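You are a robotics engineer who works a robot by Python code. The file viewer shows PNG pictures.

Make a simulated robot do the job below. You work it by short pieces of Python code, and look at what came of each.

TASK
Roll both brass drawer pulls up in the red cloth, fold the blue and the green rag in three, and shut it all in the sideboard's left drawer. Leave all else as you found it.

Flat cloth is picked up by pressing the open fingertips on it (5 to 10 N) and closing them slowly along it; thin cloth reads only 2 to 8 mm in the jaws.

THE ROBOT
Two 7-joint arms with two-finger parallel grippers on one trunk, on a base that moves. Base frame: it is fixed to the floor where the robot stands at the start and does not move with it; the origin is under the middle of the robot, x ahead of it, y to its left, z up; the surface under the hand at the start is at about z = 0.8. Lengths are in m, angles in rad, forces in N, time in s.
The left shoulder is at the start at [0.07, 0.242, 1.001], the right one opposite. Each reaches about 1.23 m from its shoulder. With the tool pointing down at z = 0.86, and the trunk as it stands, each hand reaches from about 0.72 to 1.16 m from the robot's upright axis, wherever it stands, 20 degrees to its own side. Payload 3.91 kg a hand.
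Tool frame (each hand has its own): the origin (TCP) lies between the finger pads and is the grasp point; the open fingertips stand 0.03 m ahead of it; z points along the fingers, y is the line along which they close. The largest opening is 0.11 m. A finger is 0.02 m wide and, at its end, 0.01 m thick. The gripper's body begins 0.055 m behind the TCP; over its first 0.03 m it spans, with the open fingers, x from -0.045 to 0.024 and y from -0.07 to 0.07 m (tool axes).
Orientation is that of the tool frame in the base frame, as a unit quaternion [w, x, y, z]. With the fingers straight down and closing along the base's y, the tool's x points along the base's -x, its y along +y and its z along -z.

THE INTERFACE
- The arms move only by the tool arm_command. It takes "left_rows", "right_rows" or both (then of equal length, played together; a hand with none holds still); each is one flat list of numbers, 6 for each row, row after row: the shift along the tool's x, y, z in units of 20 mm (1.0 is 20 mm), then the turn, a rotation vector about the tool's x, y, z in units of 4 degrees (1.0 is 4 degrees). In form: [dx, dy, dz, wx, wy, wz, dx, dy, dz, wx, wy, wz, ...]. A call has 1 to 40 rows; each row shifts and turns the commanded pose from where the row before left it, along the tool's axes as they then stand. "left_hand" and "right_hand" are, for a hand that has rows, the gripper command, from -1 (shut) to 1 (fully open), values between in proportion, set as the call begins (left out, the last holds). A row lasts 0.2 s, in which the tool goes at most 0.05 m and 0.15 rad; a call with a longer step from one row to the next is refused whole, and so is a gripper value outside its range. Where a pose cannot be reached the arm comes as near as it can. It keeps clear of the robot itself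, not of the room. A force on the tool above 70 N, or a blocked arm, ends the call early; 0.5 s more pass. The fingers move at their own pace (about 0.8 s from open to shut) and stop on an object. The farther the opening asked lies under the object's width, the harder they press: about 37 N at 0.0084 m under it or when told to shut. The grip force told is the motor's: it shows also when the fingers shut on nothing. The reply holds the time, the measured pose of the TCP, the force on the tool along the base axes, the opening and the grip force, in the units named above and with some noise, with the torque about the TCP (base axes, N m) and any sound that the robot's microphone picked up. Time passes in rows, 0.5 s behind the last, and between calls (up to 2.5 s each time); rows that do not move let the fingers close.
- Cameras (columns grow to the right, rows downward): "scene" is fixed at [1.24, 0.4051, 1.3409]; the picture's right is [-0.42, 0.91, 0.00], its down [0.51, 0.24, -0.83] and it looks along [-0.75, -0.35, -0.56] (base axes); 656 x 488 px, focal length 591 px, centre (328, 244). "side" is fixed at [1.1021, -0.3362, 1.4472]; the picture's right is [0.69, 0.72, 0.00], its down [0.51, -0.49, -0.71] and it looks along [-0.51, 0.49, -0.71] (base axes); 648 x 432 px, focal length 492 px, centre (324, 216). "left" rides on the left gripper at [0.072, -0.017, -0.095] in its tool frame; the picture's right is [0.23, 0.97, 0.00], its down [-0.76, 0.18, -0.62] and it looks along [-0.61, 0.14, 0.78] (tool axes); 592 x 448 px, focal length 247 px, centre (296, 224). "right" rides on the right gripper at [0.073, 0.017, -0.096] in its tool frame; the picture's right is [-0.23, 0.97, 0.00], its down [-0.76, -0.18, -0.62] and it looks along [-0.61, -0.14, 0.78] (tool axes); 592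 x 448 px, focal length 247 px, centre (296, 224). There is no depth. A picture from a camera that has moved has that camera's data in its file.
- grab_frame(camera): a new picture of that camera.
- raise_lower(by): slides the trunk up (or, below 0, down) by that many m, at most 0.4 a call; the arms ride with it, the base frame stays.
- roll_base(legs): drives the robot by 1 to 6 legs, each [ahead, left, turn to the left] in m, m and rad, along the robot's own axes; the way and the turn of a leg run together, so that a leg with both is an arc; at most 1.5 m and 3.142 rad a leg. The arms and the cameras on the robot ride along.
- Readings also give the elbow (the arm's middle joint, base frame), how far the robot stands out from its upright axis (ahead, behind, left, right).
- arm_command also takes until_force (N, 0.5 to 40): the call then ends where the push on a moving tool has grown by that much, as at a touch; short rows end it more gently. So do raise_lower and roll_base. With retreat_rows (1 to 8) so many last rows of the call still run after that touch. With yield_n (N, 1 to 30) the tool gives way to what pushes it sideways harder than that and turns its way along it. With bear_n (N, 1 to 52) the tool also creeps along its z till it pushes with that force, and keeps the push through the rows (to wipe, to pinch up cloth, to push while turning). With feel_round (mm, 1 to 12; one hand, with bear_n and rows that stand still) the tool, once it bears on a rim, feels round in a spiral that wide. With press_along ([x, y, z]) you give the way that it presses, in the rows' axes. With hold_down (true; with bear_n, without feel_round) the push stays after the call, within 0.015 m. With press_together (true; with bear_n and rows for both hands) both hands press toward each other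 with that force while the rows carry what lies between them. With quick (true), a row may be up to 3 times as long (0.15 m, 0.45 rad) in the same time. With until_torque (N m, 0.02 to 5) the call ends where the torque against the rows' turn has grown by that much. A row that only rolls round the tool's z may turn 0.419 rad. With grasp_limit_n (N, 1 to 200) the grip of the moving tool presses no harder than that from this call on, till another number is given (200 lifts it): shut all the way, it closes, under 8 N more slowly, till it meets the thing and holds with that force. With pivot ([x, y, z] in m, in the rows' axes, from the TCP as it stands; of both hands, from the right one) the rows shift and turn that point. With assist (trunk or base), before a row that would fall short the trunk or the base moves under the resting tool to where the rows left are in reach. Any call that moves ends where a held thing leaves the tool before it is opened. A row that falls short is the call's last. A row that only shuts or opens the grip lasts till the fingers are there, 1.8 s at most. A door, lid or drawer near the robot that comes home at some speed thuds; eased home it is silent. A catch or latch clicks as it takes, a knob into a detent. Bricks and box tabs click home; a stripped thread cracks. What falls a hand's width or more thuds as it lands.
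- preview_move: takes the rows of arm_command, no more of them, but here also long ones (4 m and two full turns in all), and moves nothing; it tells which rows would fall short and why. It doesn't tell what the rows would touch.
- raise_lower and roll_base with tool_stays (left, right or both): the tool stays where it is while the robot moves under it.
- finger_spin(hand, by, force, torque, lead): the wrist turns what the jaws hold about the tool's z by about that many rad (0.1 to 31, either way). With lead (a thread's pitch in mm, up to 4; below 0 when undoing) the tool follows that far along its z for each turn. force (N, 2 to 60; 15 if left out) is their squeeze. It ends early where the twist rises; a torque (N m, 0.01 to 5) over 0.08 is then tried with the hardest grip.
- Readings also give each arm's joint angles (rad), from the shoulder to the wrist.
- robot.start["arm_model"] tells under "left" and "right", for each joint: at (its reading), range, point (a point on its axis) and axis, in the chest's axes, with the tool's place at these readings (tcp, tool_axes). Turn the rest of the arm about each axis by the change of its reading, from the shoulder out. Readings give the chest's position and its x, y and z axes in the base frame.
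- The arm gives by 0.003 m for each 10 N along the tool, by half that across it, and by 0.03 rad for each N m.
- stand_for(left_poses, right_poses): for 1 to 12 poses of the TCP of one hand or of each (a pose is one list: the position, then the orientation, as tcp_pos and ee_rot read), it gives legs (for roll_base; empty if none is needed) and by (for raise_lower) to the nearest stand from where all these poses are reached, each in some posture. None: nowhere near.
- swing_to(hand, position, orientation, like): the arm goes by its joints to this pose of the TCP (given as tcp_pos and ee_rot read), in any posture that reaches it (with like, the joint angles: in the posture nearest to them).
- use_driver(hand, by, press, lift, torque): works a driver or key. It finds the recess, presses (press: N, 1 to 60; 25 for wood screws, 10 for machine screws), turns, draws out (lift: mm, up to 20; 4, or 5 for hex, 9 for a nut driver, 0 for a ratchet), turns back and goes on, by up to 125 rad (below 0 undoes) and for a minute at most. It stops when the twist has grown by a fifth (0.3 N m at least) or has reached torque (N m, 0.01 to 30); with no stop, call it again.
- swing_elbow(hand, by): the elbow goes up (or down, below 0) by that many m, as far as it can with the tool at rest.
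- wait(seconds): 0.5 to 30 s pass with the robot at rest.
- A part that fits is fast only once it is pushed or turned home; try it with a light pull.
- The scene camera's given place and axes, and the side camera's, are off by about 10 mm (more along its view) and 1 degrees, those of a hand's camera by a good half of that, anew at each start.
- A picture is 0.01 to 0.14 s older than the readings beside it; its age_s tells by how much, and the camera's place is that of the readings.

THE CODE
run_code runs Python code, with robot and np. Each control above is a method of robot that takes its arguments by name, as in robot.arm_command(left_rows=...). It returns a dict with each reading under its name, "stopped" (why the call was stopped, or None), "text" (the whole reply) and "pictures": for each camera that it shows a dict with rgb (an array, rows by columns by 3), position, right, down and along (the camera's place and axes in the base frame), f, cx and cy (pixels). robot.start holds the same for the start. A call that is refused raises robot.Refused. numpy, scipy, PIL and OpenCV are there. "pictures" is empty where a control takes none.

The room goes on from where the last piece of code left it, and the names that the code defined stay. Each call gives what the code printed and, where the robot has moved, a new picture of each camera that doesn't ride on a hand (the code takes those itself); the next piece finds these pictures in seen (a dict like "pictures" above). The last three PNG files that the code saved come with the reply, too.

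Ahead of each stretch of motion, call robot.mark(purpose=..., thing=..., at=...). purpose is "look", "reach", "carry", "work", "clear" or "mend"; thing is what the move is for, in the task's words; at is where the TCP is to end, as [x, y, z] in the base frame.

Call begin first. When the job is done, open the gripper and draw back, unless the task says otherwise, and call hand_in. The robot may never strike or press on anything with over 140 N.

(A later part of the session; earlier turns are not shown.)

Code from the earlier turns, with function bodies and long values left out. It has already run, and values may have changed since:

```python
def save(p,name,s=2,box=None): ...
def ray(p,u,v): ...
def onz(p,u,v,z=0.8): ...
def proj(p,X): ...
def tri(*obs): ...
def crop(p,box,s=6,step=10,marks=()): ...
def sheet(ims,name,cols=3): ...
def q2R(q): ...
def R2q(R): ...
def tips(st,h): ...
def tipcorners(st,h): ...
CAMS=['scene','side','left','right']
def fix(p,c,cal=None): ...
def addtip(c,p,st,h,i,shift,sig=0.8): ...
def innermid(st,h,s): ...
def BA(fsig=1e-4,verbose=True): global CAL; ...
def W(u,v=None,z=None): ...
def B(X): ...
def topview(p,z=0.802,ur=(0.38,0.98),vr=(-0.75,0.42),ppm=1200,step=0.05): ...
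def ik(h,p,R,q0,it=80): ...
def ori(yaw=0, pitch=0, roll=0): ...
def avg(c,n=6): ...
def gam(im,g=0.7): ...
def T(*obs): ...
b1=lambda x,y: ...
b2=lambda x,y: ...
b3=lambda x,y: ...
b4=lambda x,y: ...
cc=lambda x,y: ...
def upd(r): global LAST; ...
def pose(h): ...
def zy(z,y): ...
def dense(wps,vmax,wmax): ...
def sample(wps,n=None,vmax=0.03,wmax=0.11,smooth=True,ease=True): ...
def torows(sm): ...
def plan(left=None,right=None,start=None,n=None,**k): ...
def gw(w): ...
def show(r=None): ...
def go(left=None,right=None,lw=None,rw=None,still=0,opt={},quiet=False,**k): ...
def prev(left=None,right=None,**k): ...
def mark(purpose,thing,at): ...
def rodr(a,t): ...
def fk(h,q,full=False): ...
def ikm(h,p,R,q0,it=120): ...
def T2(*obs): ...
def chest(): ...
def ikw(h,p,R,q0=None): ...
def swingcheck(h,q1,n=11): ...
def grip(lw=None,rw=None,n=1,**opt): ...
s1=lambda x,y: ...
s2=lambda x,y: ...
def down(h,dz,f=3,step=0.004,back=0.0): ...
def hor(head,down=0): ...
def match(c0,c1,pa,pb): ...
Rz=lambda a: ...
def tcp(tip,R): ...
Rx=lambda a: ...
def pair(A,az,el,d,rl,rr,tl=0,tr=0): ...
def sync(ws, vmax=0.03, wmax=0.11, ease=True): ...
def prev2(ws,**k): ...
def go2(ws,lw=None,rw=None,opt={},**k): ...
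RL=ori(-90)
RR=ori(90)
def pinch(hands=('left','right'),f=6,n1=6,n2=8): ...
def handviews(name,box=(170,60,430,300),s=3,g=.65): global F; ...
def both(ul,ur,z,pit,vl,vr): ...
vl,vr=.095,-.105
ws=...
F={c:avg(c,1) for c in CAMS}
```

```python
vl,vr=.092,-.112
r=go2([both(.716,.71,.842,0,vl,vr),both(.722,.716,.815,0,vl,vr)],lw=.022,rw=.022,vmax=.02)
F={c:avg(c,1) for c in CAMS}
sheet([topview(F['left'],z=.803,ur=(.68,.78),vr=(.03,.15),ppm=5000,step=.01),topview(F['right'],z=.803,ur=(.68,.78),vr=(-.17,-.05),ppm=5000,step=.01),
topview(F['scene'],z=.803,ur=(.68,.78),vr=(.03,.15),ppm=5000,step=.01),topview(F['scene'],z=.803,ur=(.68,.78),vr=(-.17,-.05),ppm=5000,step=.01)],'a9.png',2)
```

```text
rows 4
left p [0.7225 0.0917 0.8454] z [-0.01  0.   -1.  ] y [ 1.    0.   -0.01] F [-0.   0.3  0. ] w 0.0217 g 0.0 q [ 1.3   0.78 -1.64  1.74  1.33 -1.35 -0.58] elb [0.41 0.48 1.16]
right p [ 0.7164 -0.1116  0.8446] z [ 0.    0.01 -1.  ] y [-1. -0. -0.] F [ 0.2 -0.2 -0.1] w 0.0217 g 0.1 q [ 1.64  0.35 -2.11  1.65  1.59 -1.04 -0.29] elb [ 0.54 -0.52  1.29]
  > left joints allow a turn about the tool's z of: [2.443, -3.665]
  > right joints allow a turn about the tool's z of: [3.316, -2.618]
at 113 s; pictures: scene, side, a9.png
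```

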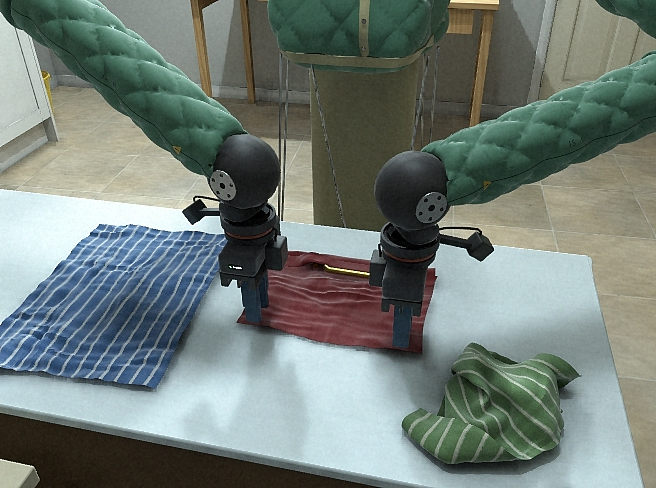

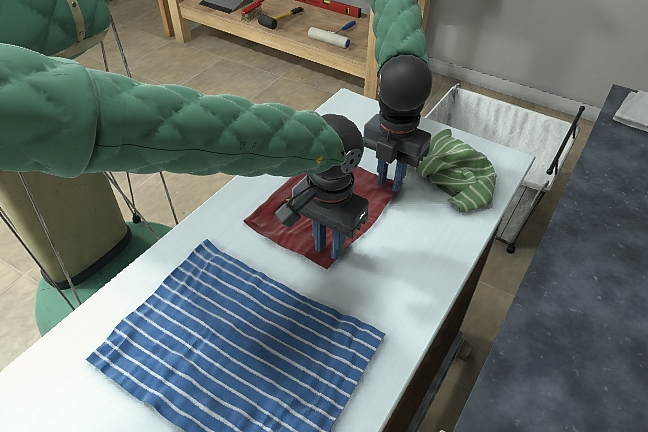

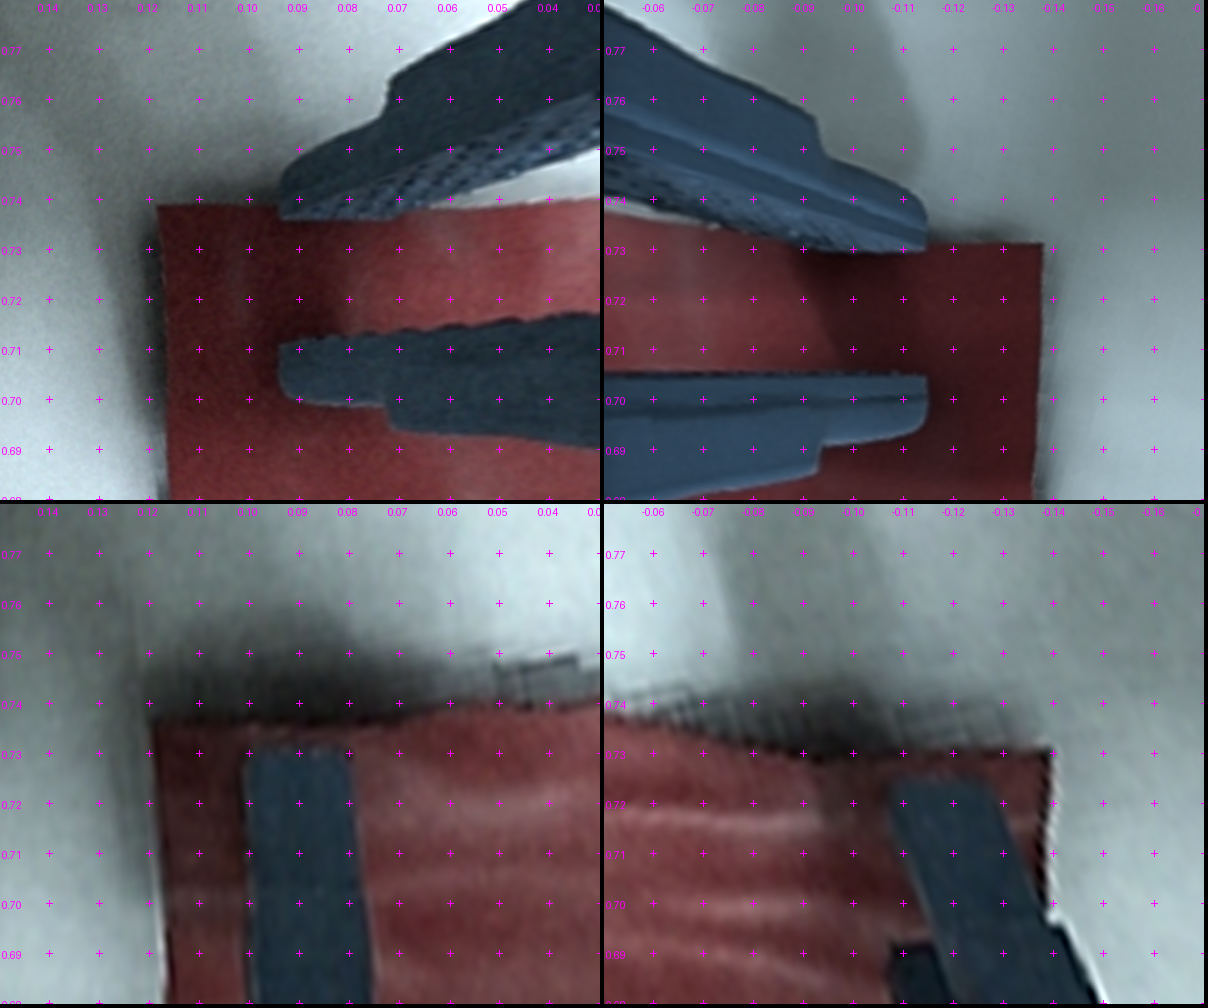

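```python
r=go2([both(.722,.7152,.8035,0,vl,vr)],vmax=.008)
pinch(n1=5,n2=7)
handviews('h3.png',(220,110,380,260),4.5)
```

```text
rows 2
left p [0.7221 0.0918 0.8329] z [ 0. -0. -1.] y [1. 0. 0.] F [-0.1  0.7  0.2] w 0.0217 g 0.0 q [ 1.29  0.77 -1.64  1.73  1.31 -1.34 -0.58] elb [0.41 0.47 1.15]
right p [ 0.7151 -0.1119  0.833 ] z [ 0.   -0.01 -1.  ] y [-1. -0. -0.] F [ 0.  -0.3  0. ] w 0.0217 g 0.1 q [ 1.63  0.35 -2.12  1.64  1.58 -1.04 -0.28] elb [ 0.54 -0.52  1.28]
  > left joints allow a turn about the tool's z of: [2.443, -3.665]
  > right joints allow a turn about the tool's z of: [3.316, -2.618]
left p [0.7219 0.0918 0.8306] z [ 0. -0. -1.] y [1. 0. 0.] F [-1.7  0.9  7.4] w 0.0217 g 0.1 q [ 1.28  0.77 -1.64  1.73  1.31 -1.34 -0.58] elb [0.41 0.47 1.15]
right p [ 0.715  -0.1121  0.8316] z [ 0. -0. -1.] y [-1. -0. -0.] F [-1.3  0.1  6.2] w 0.0217 g 0.1 q [ 1.63  0.35 -2.12  1.64  1.58 -1.04 -0.29] elb [ 0.54 -0.51  1.28]
  > left joints allow a turn about the tool's z of: [2.443, -3.665]
  > right joints allow a turn about the tool's z of: [3.316, -2.618]
left p [0.7218 0.0913 0.8307] z [ 0.  0. -1.] y [ 1. -0.  0.] F [-0.6 -0.5  6.6] w 0.0021 g 8.5 q [ 1.28  0.77 -1.64  1.73  1.31 -1.34 -0.58] elb [0.41 0.47 1.15]
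right p [ 0.715  -0.1118  0.8316] z [-0. -0. -1.] y [-1. -0.  0.] F [1.7 0.5 6.1] w 0.0021 g 9.4 q [ 1.62  0.35 -2.11  1.64  1.58 -1.04 -0.29] elb [ 0.54 -0.52  1.28]
  > left joints allow a turn about the tool's z of: [2.443, -3.665]
  > right joints allow a turn about the tool's z of: [3.316, -2.618]
at 118 s; pictures: scene, side, h3.png
```

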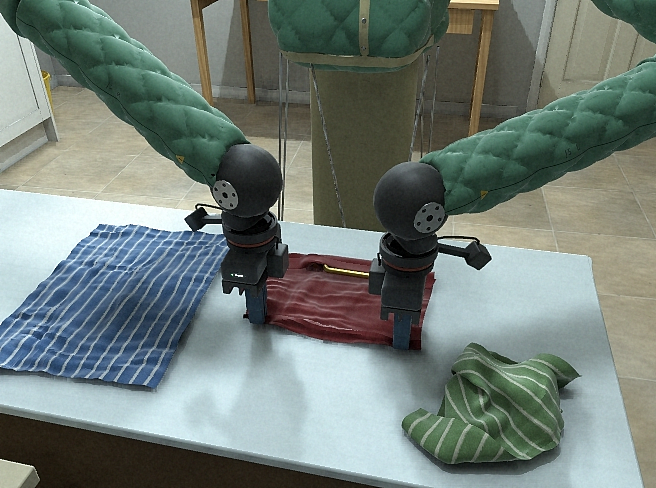

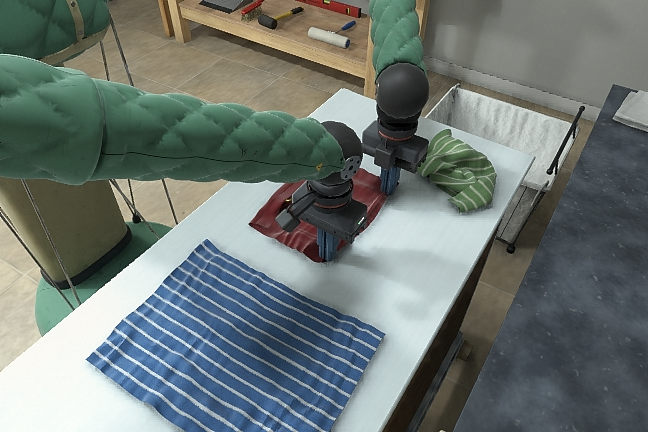

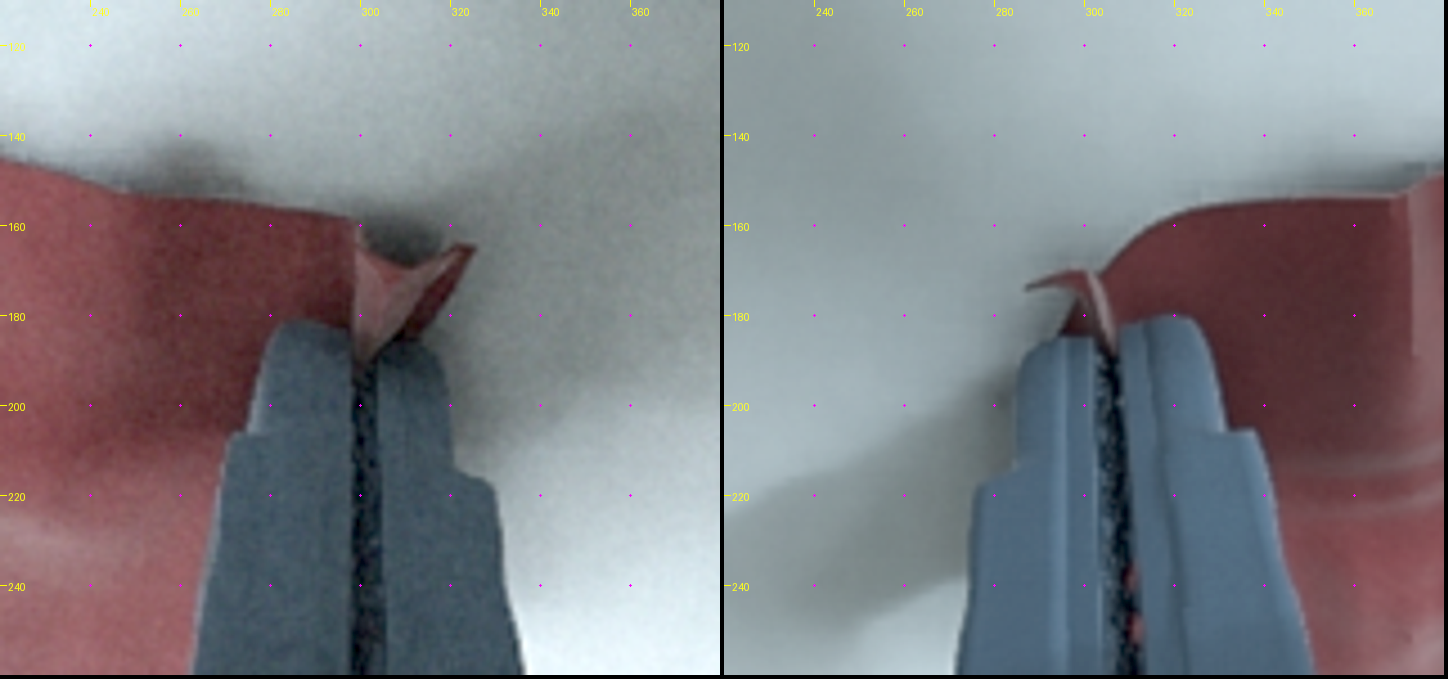

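```python
for pe in (35,25):
    ws=[both(.715,.708,.815,3,vl,vr),both(.678,.672,.852,10,vl,vr),both(.605,.60,.882,pe*.55,vl,vr),both(.535,.535,.858,pe*.85,vl,vr),both(.497,.499,.828,pe,vl,vr),both(.484,.487,.813,pe,vl,vr)]
    rows,_=sync(ws,vmax=.018);t=robot.preview_move(**rows)['text'];print(pe,t)
    if 'every row' in t: break
if 'every row' in t:
    mark('work','red cloth',(.47,.092,.84))
    r=go2(ws,lw=0,rw=0,opt=dict(grasp_limit_n=200),vmax=.018)
    handviews('h4.png',(140,60,460,300),2.4)
    sheet([topview(F[c],z=.808,ur=(.44,.66),vr=(-.16,.16),ppm=2400,step=.02) for c in ('scene','side')],'a10.png',2)
```

```text
35 every row is in reach
rows 19
left p [0.4669 0.0918 0.8346] z [ 0.57  0.   -0.82] y [ 0.82 -0.    0.57] F [-0.  -0.1  0. ] w 0.0018 g 36.9 q [ 1.07  1.04 -1.79  2.44  0.26 -1.37  0.05] elb [0.28 0.57 1.12]
right p [ 0.4696 -0.1115  0.8357] z [ 0.57 -0.   -0.82] y [-0.82 -0.   -0.57] F [ 0.8  0.5 -1.1] w 0.0018 g 37.2 q [ 1.58  0.3  -2.27  2.29  0.56 -1.44  0.72] elb [ 0.55 -0.49  1.25]
  > left joints allow a turn about the tool's z of: [3.491, -4.538]
  > right joints allow a turn about the tool's z of: [4.189, -4.014]
at 123 s; pictures: scene, side, h4.png, a10.png
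```

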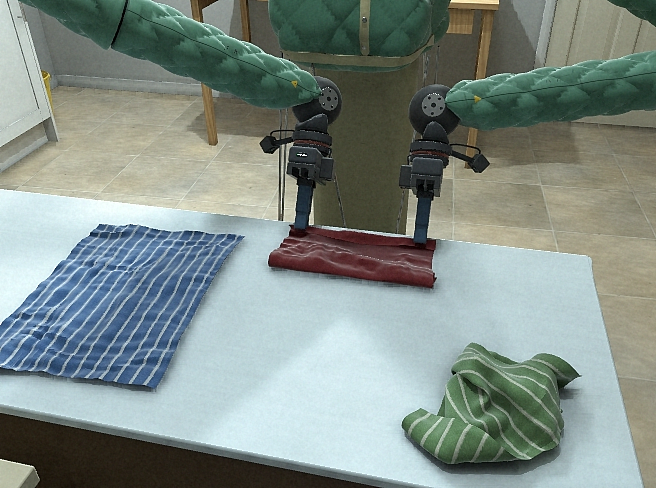

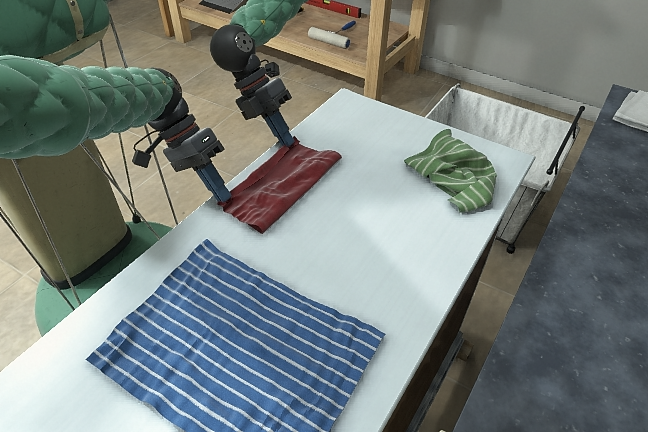

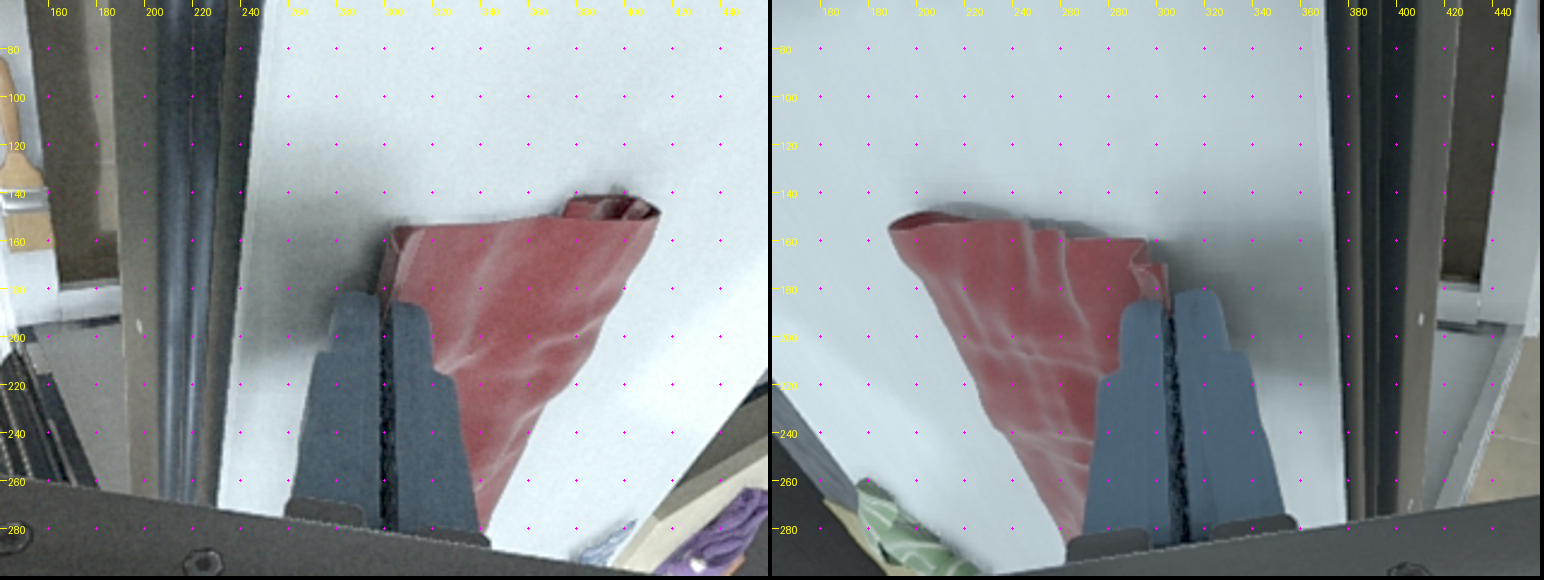

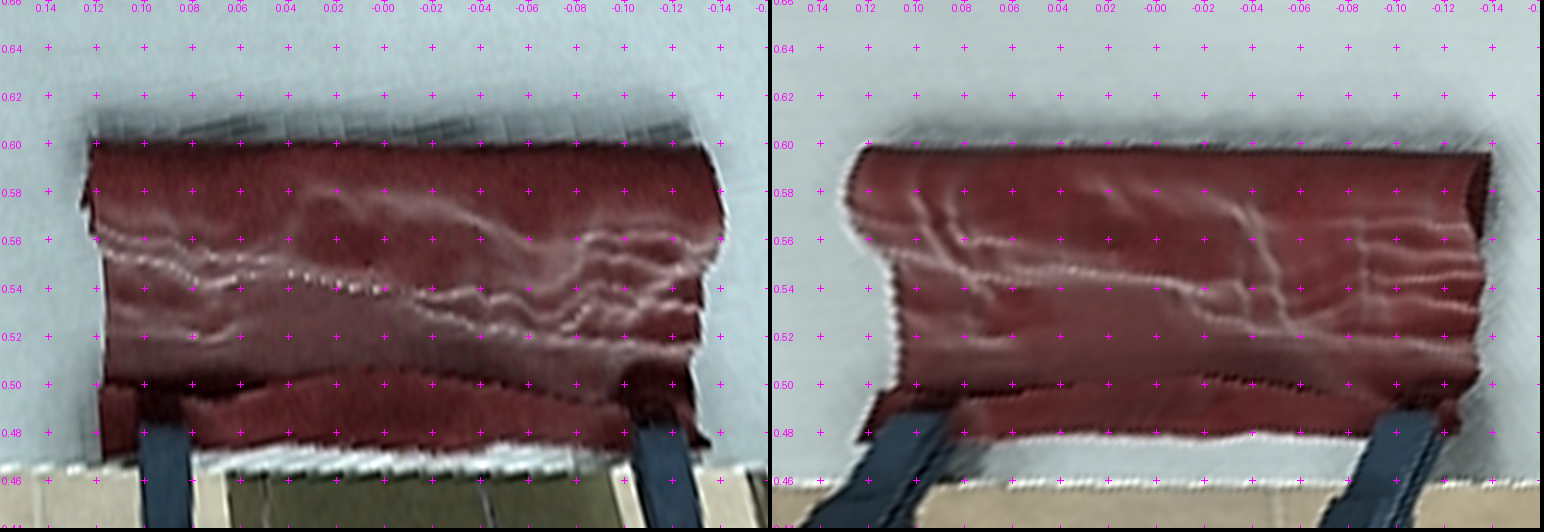

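```python
F={c:avg(c,4) for c in CAMS};FRONT=dict(F)
for c in('left','right'):
    gam(crop(F[c],(0,0,592,448),2.2,50),.55).save(c[0]+'2.png');print(c,B(F[c]['position']))
```

```text
left [0.392  0.1726 0.9083]
right [ 0.4043 -0.1904  0.9098]
at 128 s; pictures: l2.png, r2.png
```

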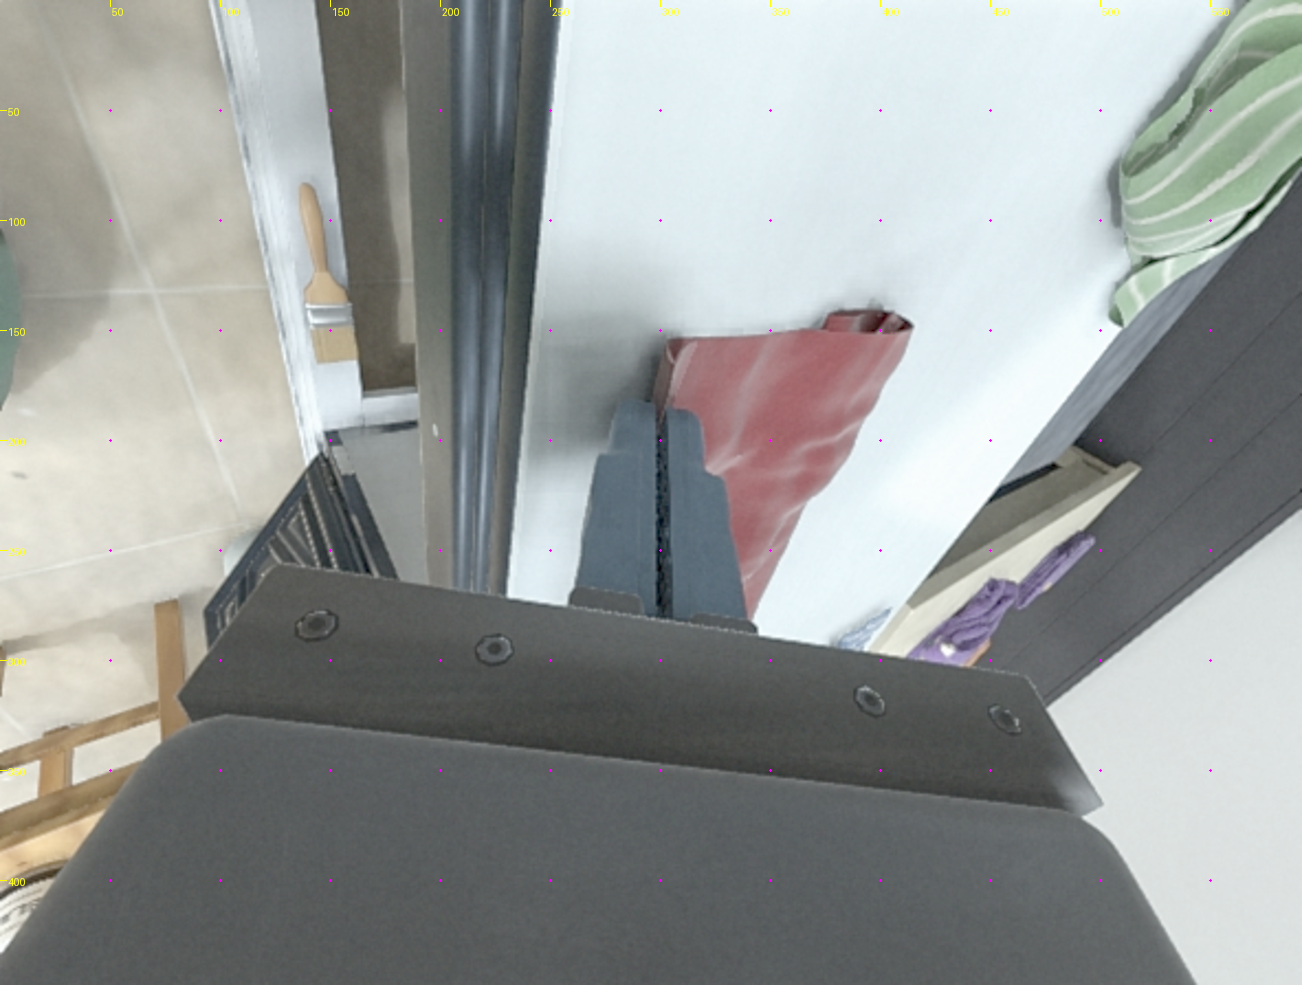

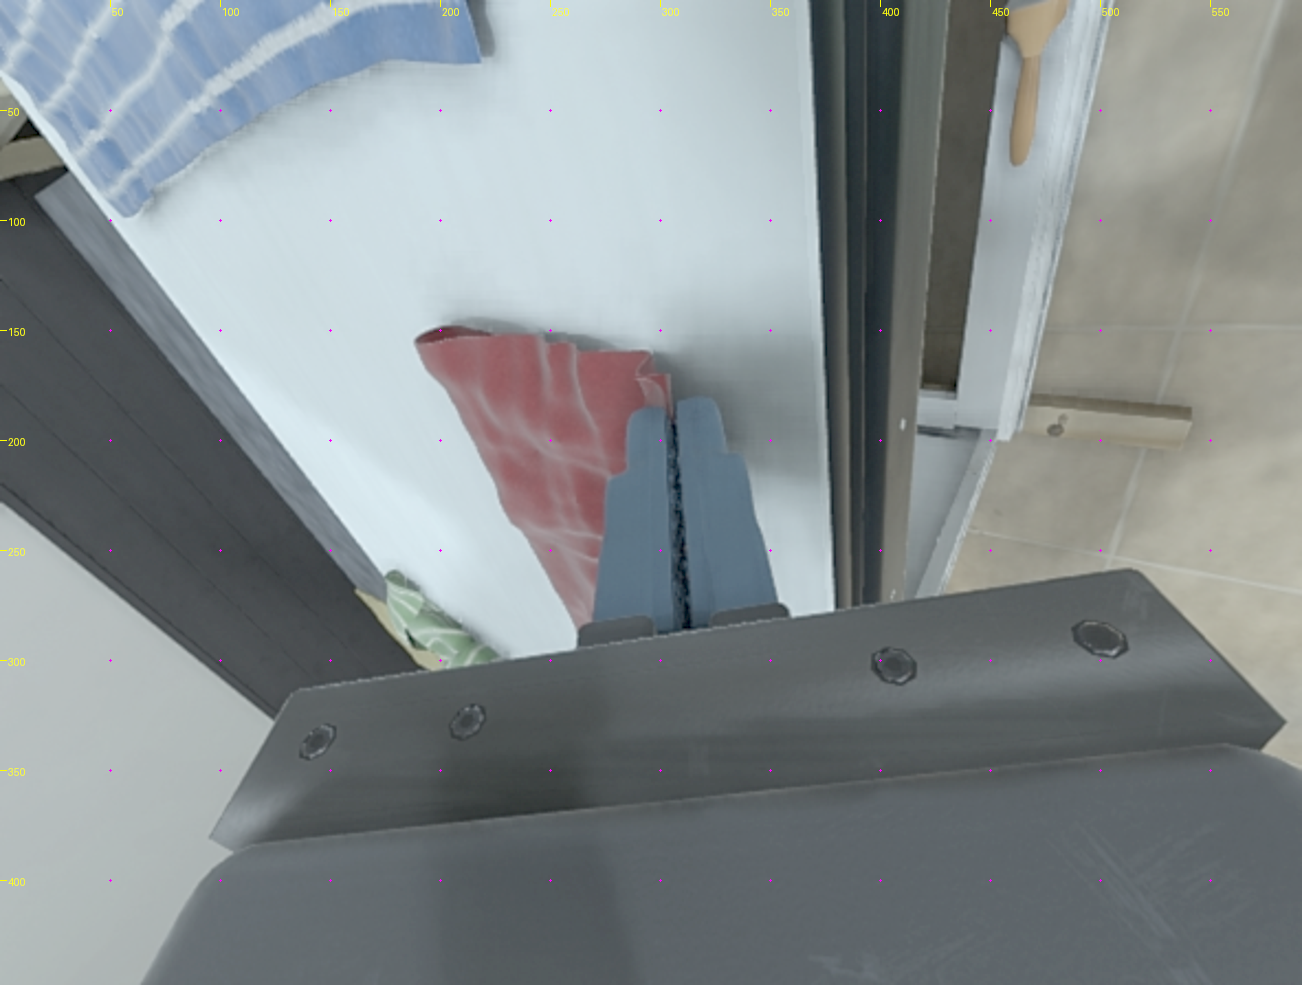

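```python
r=go2([both(.480,.483,.811,35,vl,vr)],vmax=.005)
r=grip(lw=.012,rw=.012)
mark('reach','red cloth with the pulls',(.571,-.004,.832))
ws=[both(.468,.471,.826,33,vl,vr),(tcp((.50,.06,.86),ori(-90,15)),tcp((.50,-.15,.86),ori(90,15))),(tcp((.565,.0,.85),RL),tcp((.56,-.2,.86),RR)),(tcp((.571,-.004,.83),RL),tcp((.575,-.205,.86),RR))]
rows,_=sync(ws,vmax=.025)
a={h:v[:12] for h,v in rows.items()};r=upd(robot.arm_command(**a))
r=go2(ws[1:],lw=.068,vmax=.025)
F={c:avg(c,1) for c in CAMS}
sheet([topview(F[c],z=.806,ur=(.44,.66),vr=(-.16,.16),ppm=2400,step=.02) for c in CAMS],'a11.png',2)
```

```text
rows 1
left p [0.4628 0.0917 0.8352] z [ 0.58 -0.   -0.81] y [0.81 0.   0.58] F [-0.1 -0.1 -0.2] w 0.0018 g 37.0 q [ 1.06  1.04 -1.79  2.44  0.25 -1.36  0.06] elb [0.28 0.57 1.12]
right p [ 0.4659 -0.112   0.8356] z [ 0.57  0.   -0.82] y [-0.82  0.01 -0.57] F [ 0.8  0.6 -1.1] w 0.0018 g 36.7 q [ 1.58  0.3  -2.26  2.3   0.55 -1.45  0.74] elb [ 0.55 -0.5   1.25]
  > left joints allow a turn about the tool's z of: [3.491, -4.538]
  > right joints allow a turn about the tool's z of: [4.189, -4.014]
left p [0.4626 0.0917 0.835 ] z [ 0.58 -0.   -0.82] y [0.82 0.01 0.58] F [-0.6  0.8  0.1] w 0.0115 g 0.0 q [ 1.06  1.04 -1.79  2.44  0.25 -1.36  0.06] elb [0.28 0.57 1.12]
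right p [ 0.4652 -0.1126  0.8354] z [ 0.57 -0.   -0.82] y [-0.82  0.01 -0.57] F [ 0.7  0.5 -0.9] w 0.0115 g 0.0 q [ 1.58  0.3  -2.26  2.3   0.55 -1.45  0.74] elb [ 0.55 -0.5   1.25]
  > left joints allow a turn about the tool's z of: [3.491, -4.538]
  > right joints allow a turn about the tool's z of: [4.189, -4.014]
rows 8
left p [ 0.5706 -0.0038  0.8599] z [ 0. -0. -1.] y [ 1. -0.  0.] F [-0.5  0.5  0.2] w 0.0675 g 0.1 q [ 1.24  0.76 -1.63  2.08  1.21 -1.44 -0.23] elb [0.41 0.47 1.13]
right p [ 0.5752 -0.2053  0.8902] z [-0.   -0.01 -1.  ] y [-1. -0.  0.] F [ 0.  -0.4 -0.4] w 0.0115 g 0.1 q [ 1.77  0.57 -2.19  2.08  1.46 -1.05 -0.08] elb [ 0.49 -0.63  1.34]
  > left joints allow a turn about the tool's z of: [2.793, -3.491]
  > right joints allow a turn about the tool's z of: [3.142, -2.793]
at 135 s; pictures: scene, side, a11.png
```

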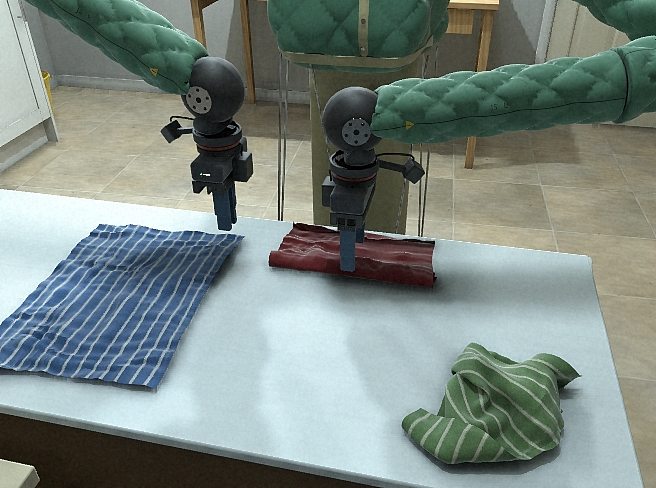

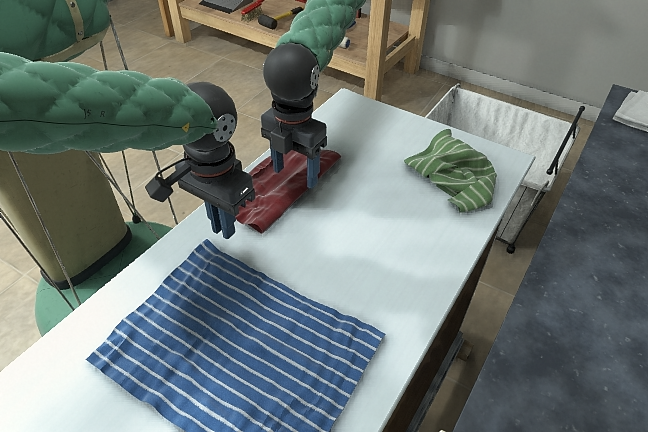

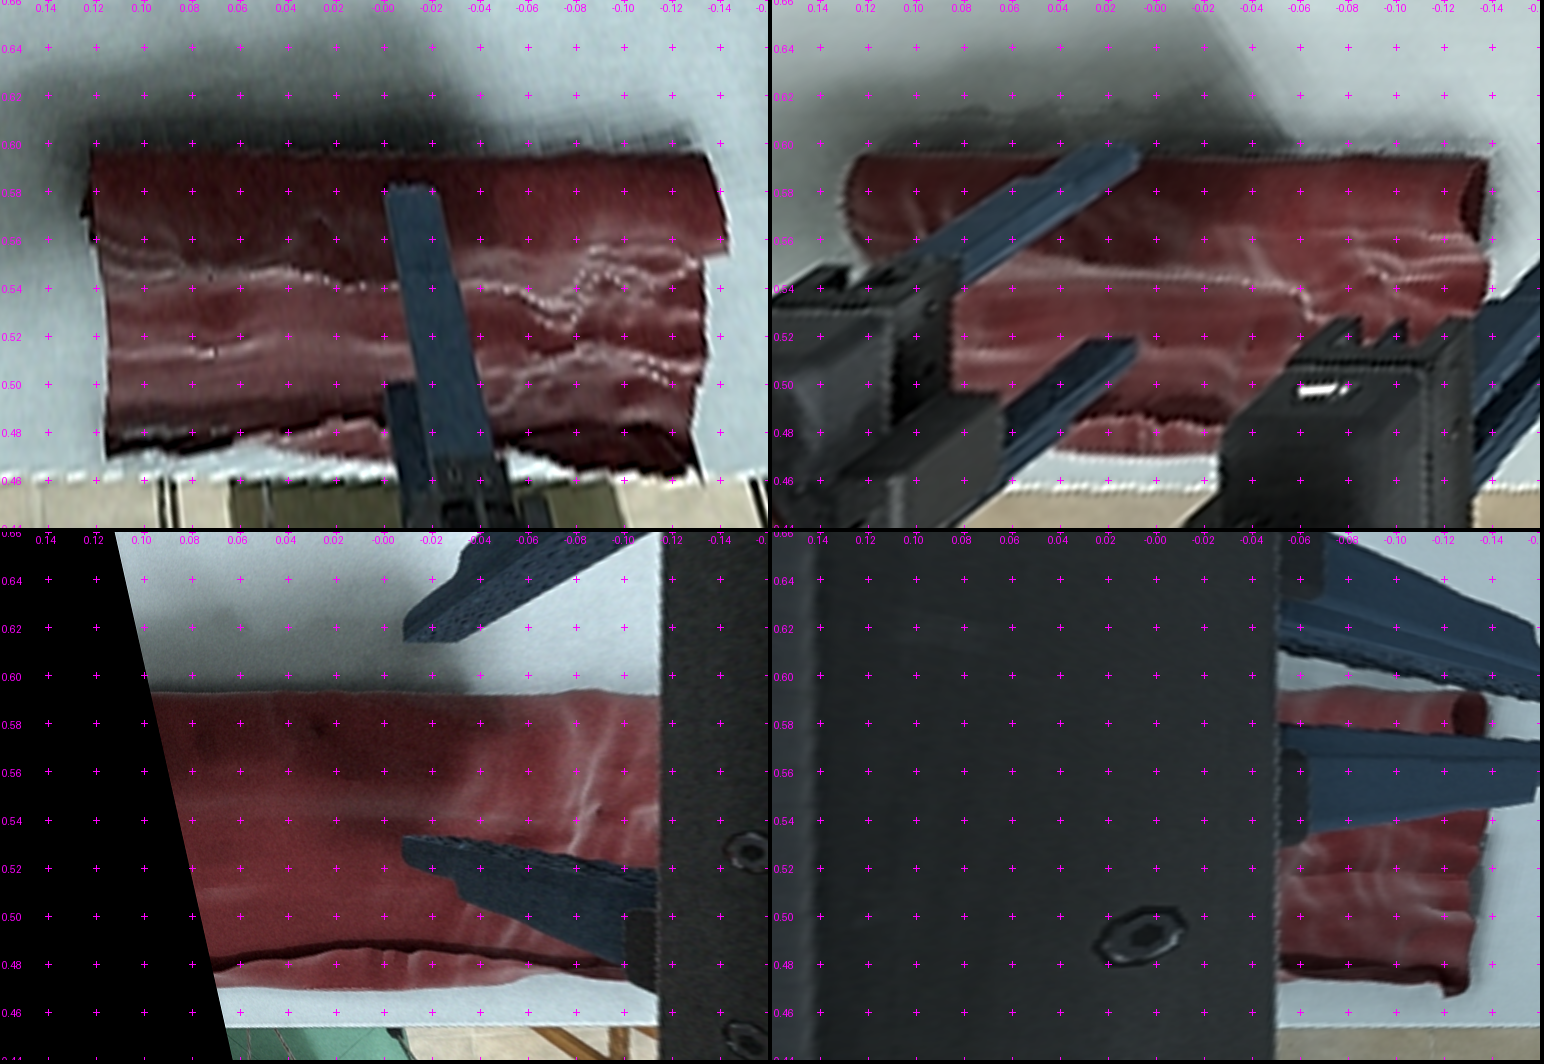

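```python
r=go(left=[((.569,-.004,.8318),RL)],vmax=.012)
r=grip(lw=0,n=6,grasp_limit_n=13)
handviews('h5.png',(140,60,460,300),2.4)
```

```text
rows 3
left p [ 0.5688 -0.0043  0.8316] z [ 0. -0. -1.] y [ 1.   -0.01  0.  ] F [-0.2  0.3 -0.2] w 0.0675 g 0.0 q [ 1.22  0.75 -1.66  2.05  1.18 -1.41 -0.23] elb [0.41 0.46 1.12]
right p [ 0.5751 -0.2051  0.8902] z [-0.   -0.01 -1.  ] y [-1. -0.  0.] F [ 0.  -0.4 -0.4] w 0.0115 g 0.1 q [ 1.77  0.57 -2.19  2.08  1.46 -1.05 -0.08] elb [ 0.49 -0.63  1.34]
  > left joints allow a turn about the tool's z of: [2.793, -3.665]
left p [ 0.5691 -0.0042  0.8322] z [-0. -0. -1.] y [ 1. -0. -0.] F [-0.4  0.6  1.2] w 0.0399 g 11.5 q [ 1.22  0.75 -1.66  2.05  1.18 -1.4  -0.24] elb [0.41 0.47 1.12]
right p [ 0.5751 -0.2052  0.8902] z [-0.   -0.01 -1.  ] y [-1. -0.  0.] F [-0.  -0.5 -0.5] w 0.0115 g 0.1 q [ 1.77  0.57 -2.19  2.08  1.46 -1.05 -0.08] elb [ 0.49 -0.63  1.34]
  > left joints allow a turn about the tool's z of: [2.793, -3.665]
at 140 s; pictures: scene, side, h5.png
```

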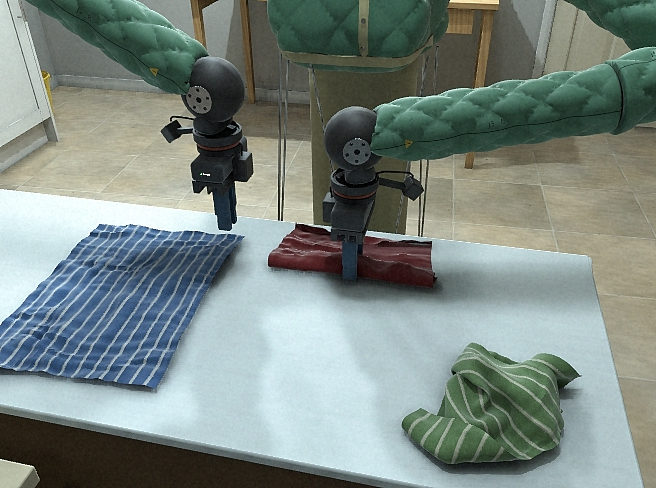

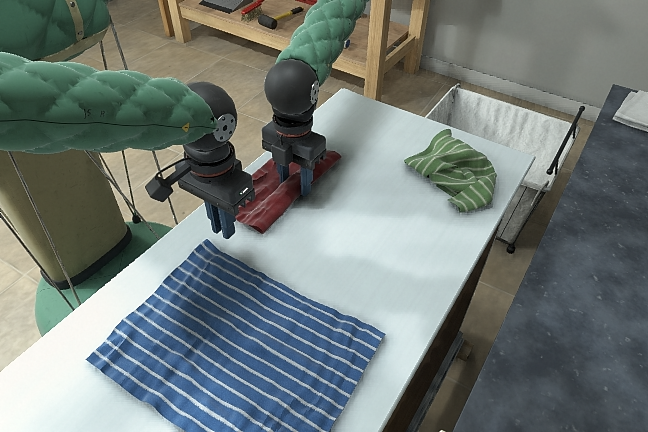

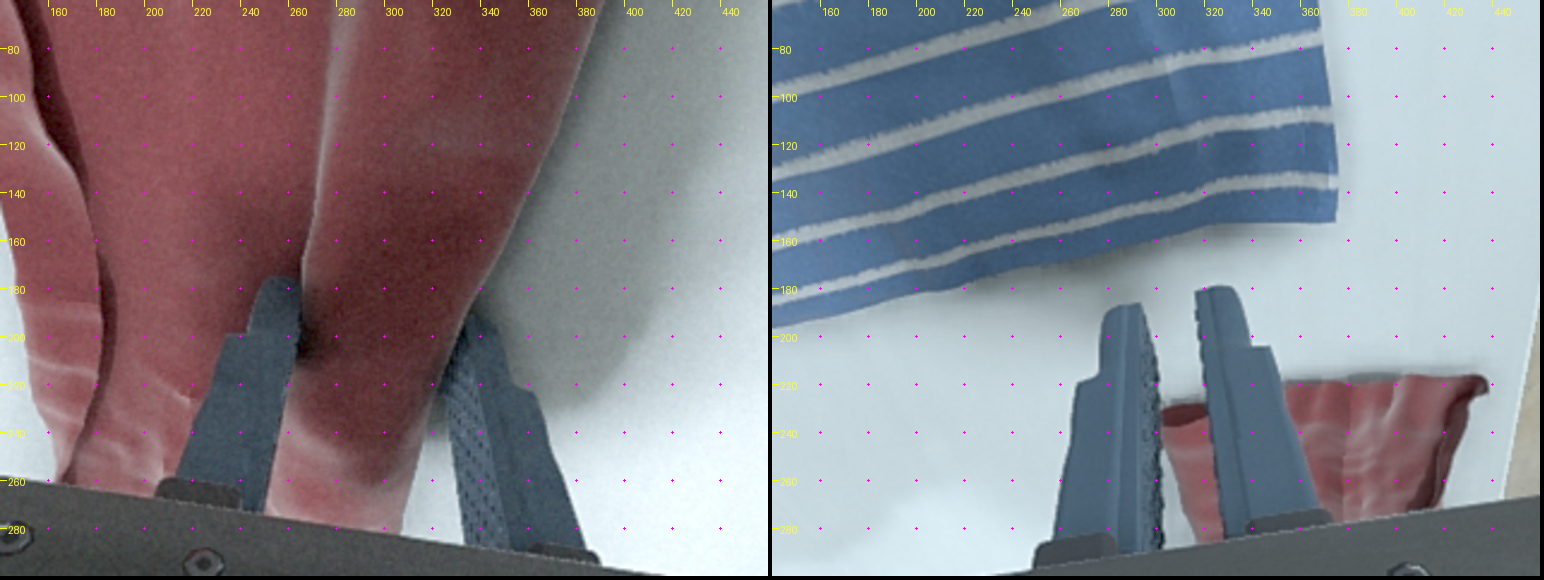

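```python
mark('work','red cloth with the pulls',(.64,-.004,.935))
r=go(left=[((.575,-.004,.85),RL),((.595,-.004,.878),RL)],vmax=.012,still=2)
F={c:avg(c,1) for c in CAMS}
sheet([gam(crop(F['scene'],(240,170,480,340),3.2,20)),gam(crop(F['side'],(200,100,420,280),3.2,20)),gam(crop(F['left'],(140,20,460,300),2.2,20)),gam(crop(F['right'],(200,120,480,300),2.7,20))],'a12.png',2)
```

```text
rows 7
left p [ 0.5952 -0.0044  0.8782] z [-0.  0. -1.] y [ 1.  0. -0.] F [-0.4  0.6 -1.2] w 0.0399 g 10.7 q [ 1.27  0.74 -1.61  2.04  1.25 -1.45 -0.26] elb [0.42 0.46 1.14]
right p [ 0.5751 -0.2052  0.8903] z [-0.   -0.01 -1.  ] y [-1. -0.  0.] F [-0.  -0.6 -0.5] w 0.0115 g 0.1 q [ 1.77  0.57 -2.19  2.08  1.46 -1.05 -0.08] elb [ 0.49 -0.63  1.34]
  > left joints allow a turn about the tool's z of: [2.793, -3.491]
at 141 s; pictures: scene, side, a12.png
```

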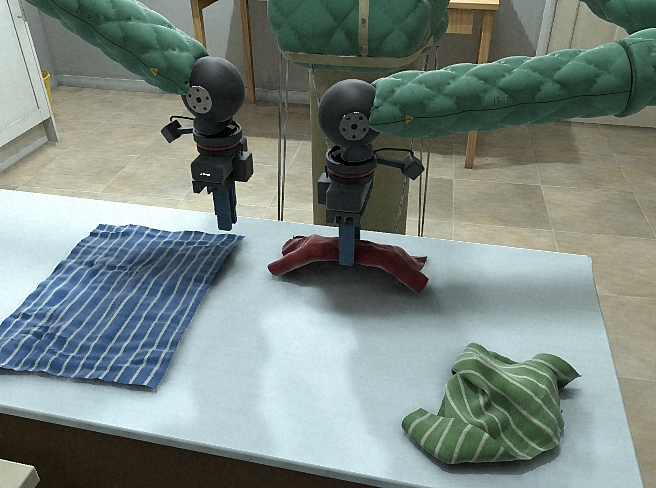

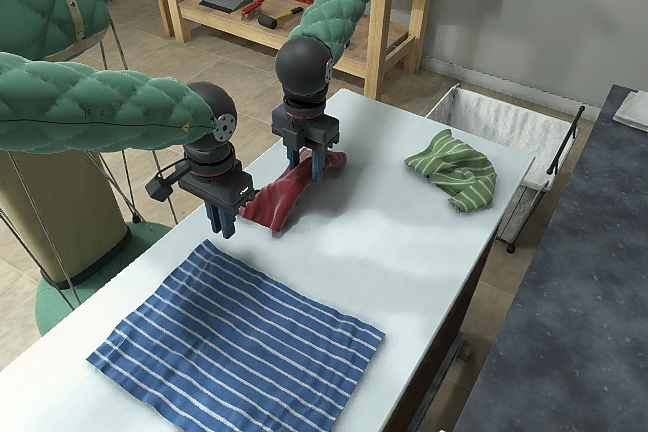

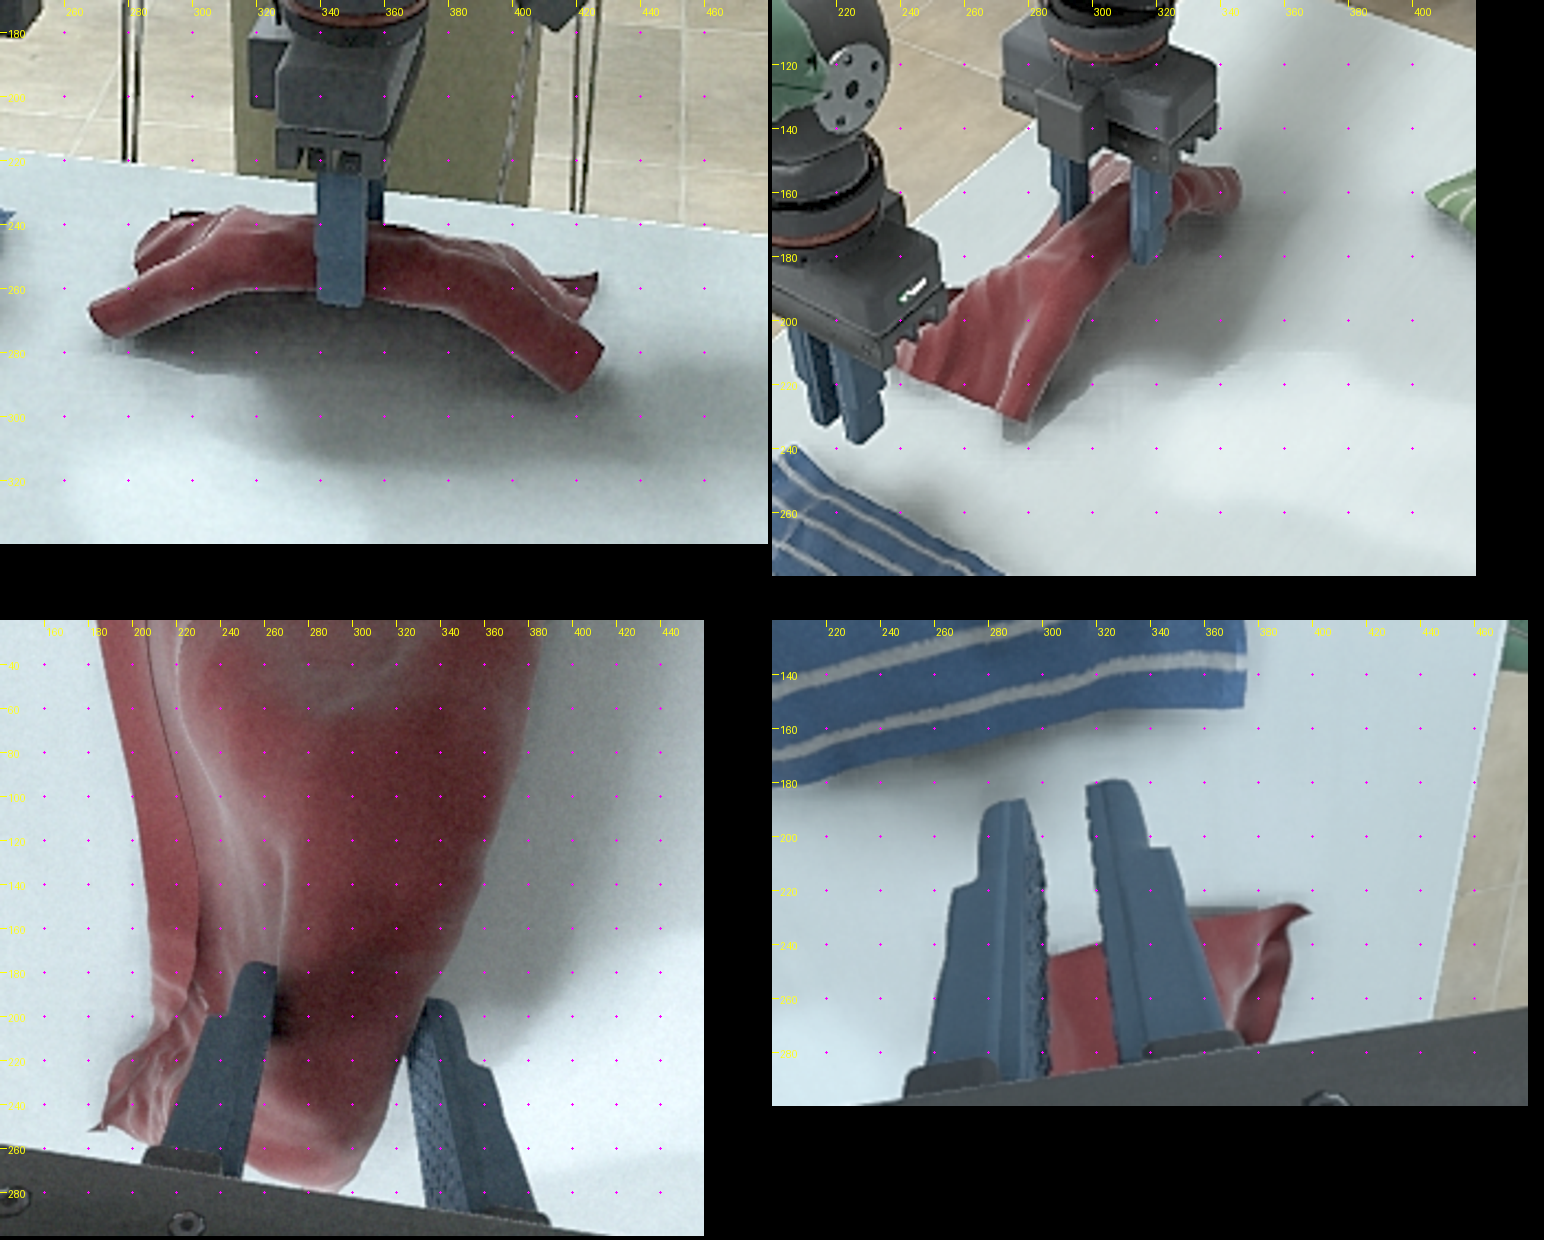

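```python
mark('mend','red cloth with the pulls',(.613,-.004,.833))
r=go(left=[((.606,-.004,.852),RL),((.613,-.004,.833),RL)],vmax=.012)
r=grip(lw=.056)
mark('reach','red cloth with the pulls',(.61,.095,.832))
r=go2([(tcp((.613,.0,.83),RL),tcp((.59,-.18,.855),RR)),(tcp((.612,.06,.85),RL),tcp((.605,-.135,.85),RR)),(tcp((.61,.093,.84),RL),tcp((.61,-.107,.84),RR))],lw=.06,rw=.06,vmax=.02)
F={c:avg(c,1) for c in CAMS}
sheet([topview(F[c],z=.806,ur=(.48,.70),vr=(-.16,.16),ppm=2400,step=.02) for c in CAMS],'a13.png',2)
```

```text
rows 5
left p [ 0.6129 -0.0035  0.8322] z [ 0.  0. -1.] y [1. 0. 0.] F [-0.4 -0.1  0.6] w 0.0399 g 11.1 q [ 1.24  0.72 -1.64  1.96  1.21 -1.4  -0.3 ] elb [0.42 0.45 1.13]
right p [ 0.5752 -0.2053  0.8903] z [-0.   -0.01 -1.  ] y [-1. -0.  0.] F [ 0.1 -0.5 -0.5] w 0.0115 g 0.2 q [ 1.77  0.57 -2.19  2.08  1.45 -1.05 -0.08] elb [ 0.49 -0.63  1.34]
  > left joints allow a turn about the tool's z of: [2.793, -3.665]
left p [ 0.613  -0.0033  0.8329] z [ 0. -0. -1.] y [1. 0. 0.] F [-0.5  0.3  0.2] w 0.0556 g 0.1 q [ 1.24  0.72 -1.64  1.96  1.21 -1.4  -0.3 ] elb [0.42 0.45 1.13]
right p [ 0.5752 -0.2053  0.8903] z [-0.   -0.01 -1.  ] y [-1. -0.  0.] F [ 0.1 -0.5 -0.3] w 0.0115 g 0.1 q [ 1.77  0.57 -2.19  2.08  1.45 -1.05 -0.08] elb [ 0.49 -0.63  1.34]
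  > left joints allow a turn about the tool's z of: [2.793, -3.665]
rows 8
left p [0.6101 0.0928 0.8704] z [ 0. -0. -1.] y [1. 0. 0.] F [-0.3  0.5  0.2] w 0.0598 g 0.1 q [ 1.28  0.9  -1.62  2.03  1.27 -1.4  -0.42] elb [0.37 0.52 1.16]
right p [ 0.6096 -0.1063  0.8702] z [ 0.  0. -1.] y [-1. -0. -0.] F [ 0.2 -0.3 -0.2] w 0.0598 g 0.0 q [ 1.7   0.39 -2.13  1.91  1.5  -1.04 -0.05] elb [ 0.54 -0.54  1.32]
  > left joints allow a turn about the tool's z of: [2.618, -3.491]
  > right joints allow a turn about the tool's z of: [3.142, -2.793]
at 146 s; pictures: scene, side, a13.png
```

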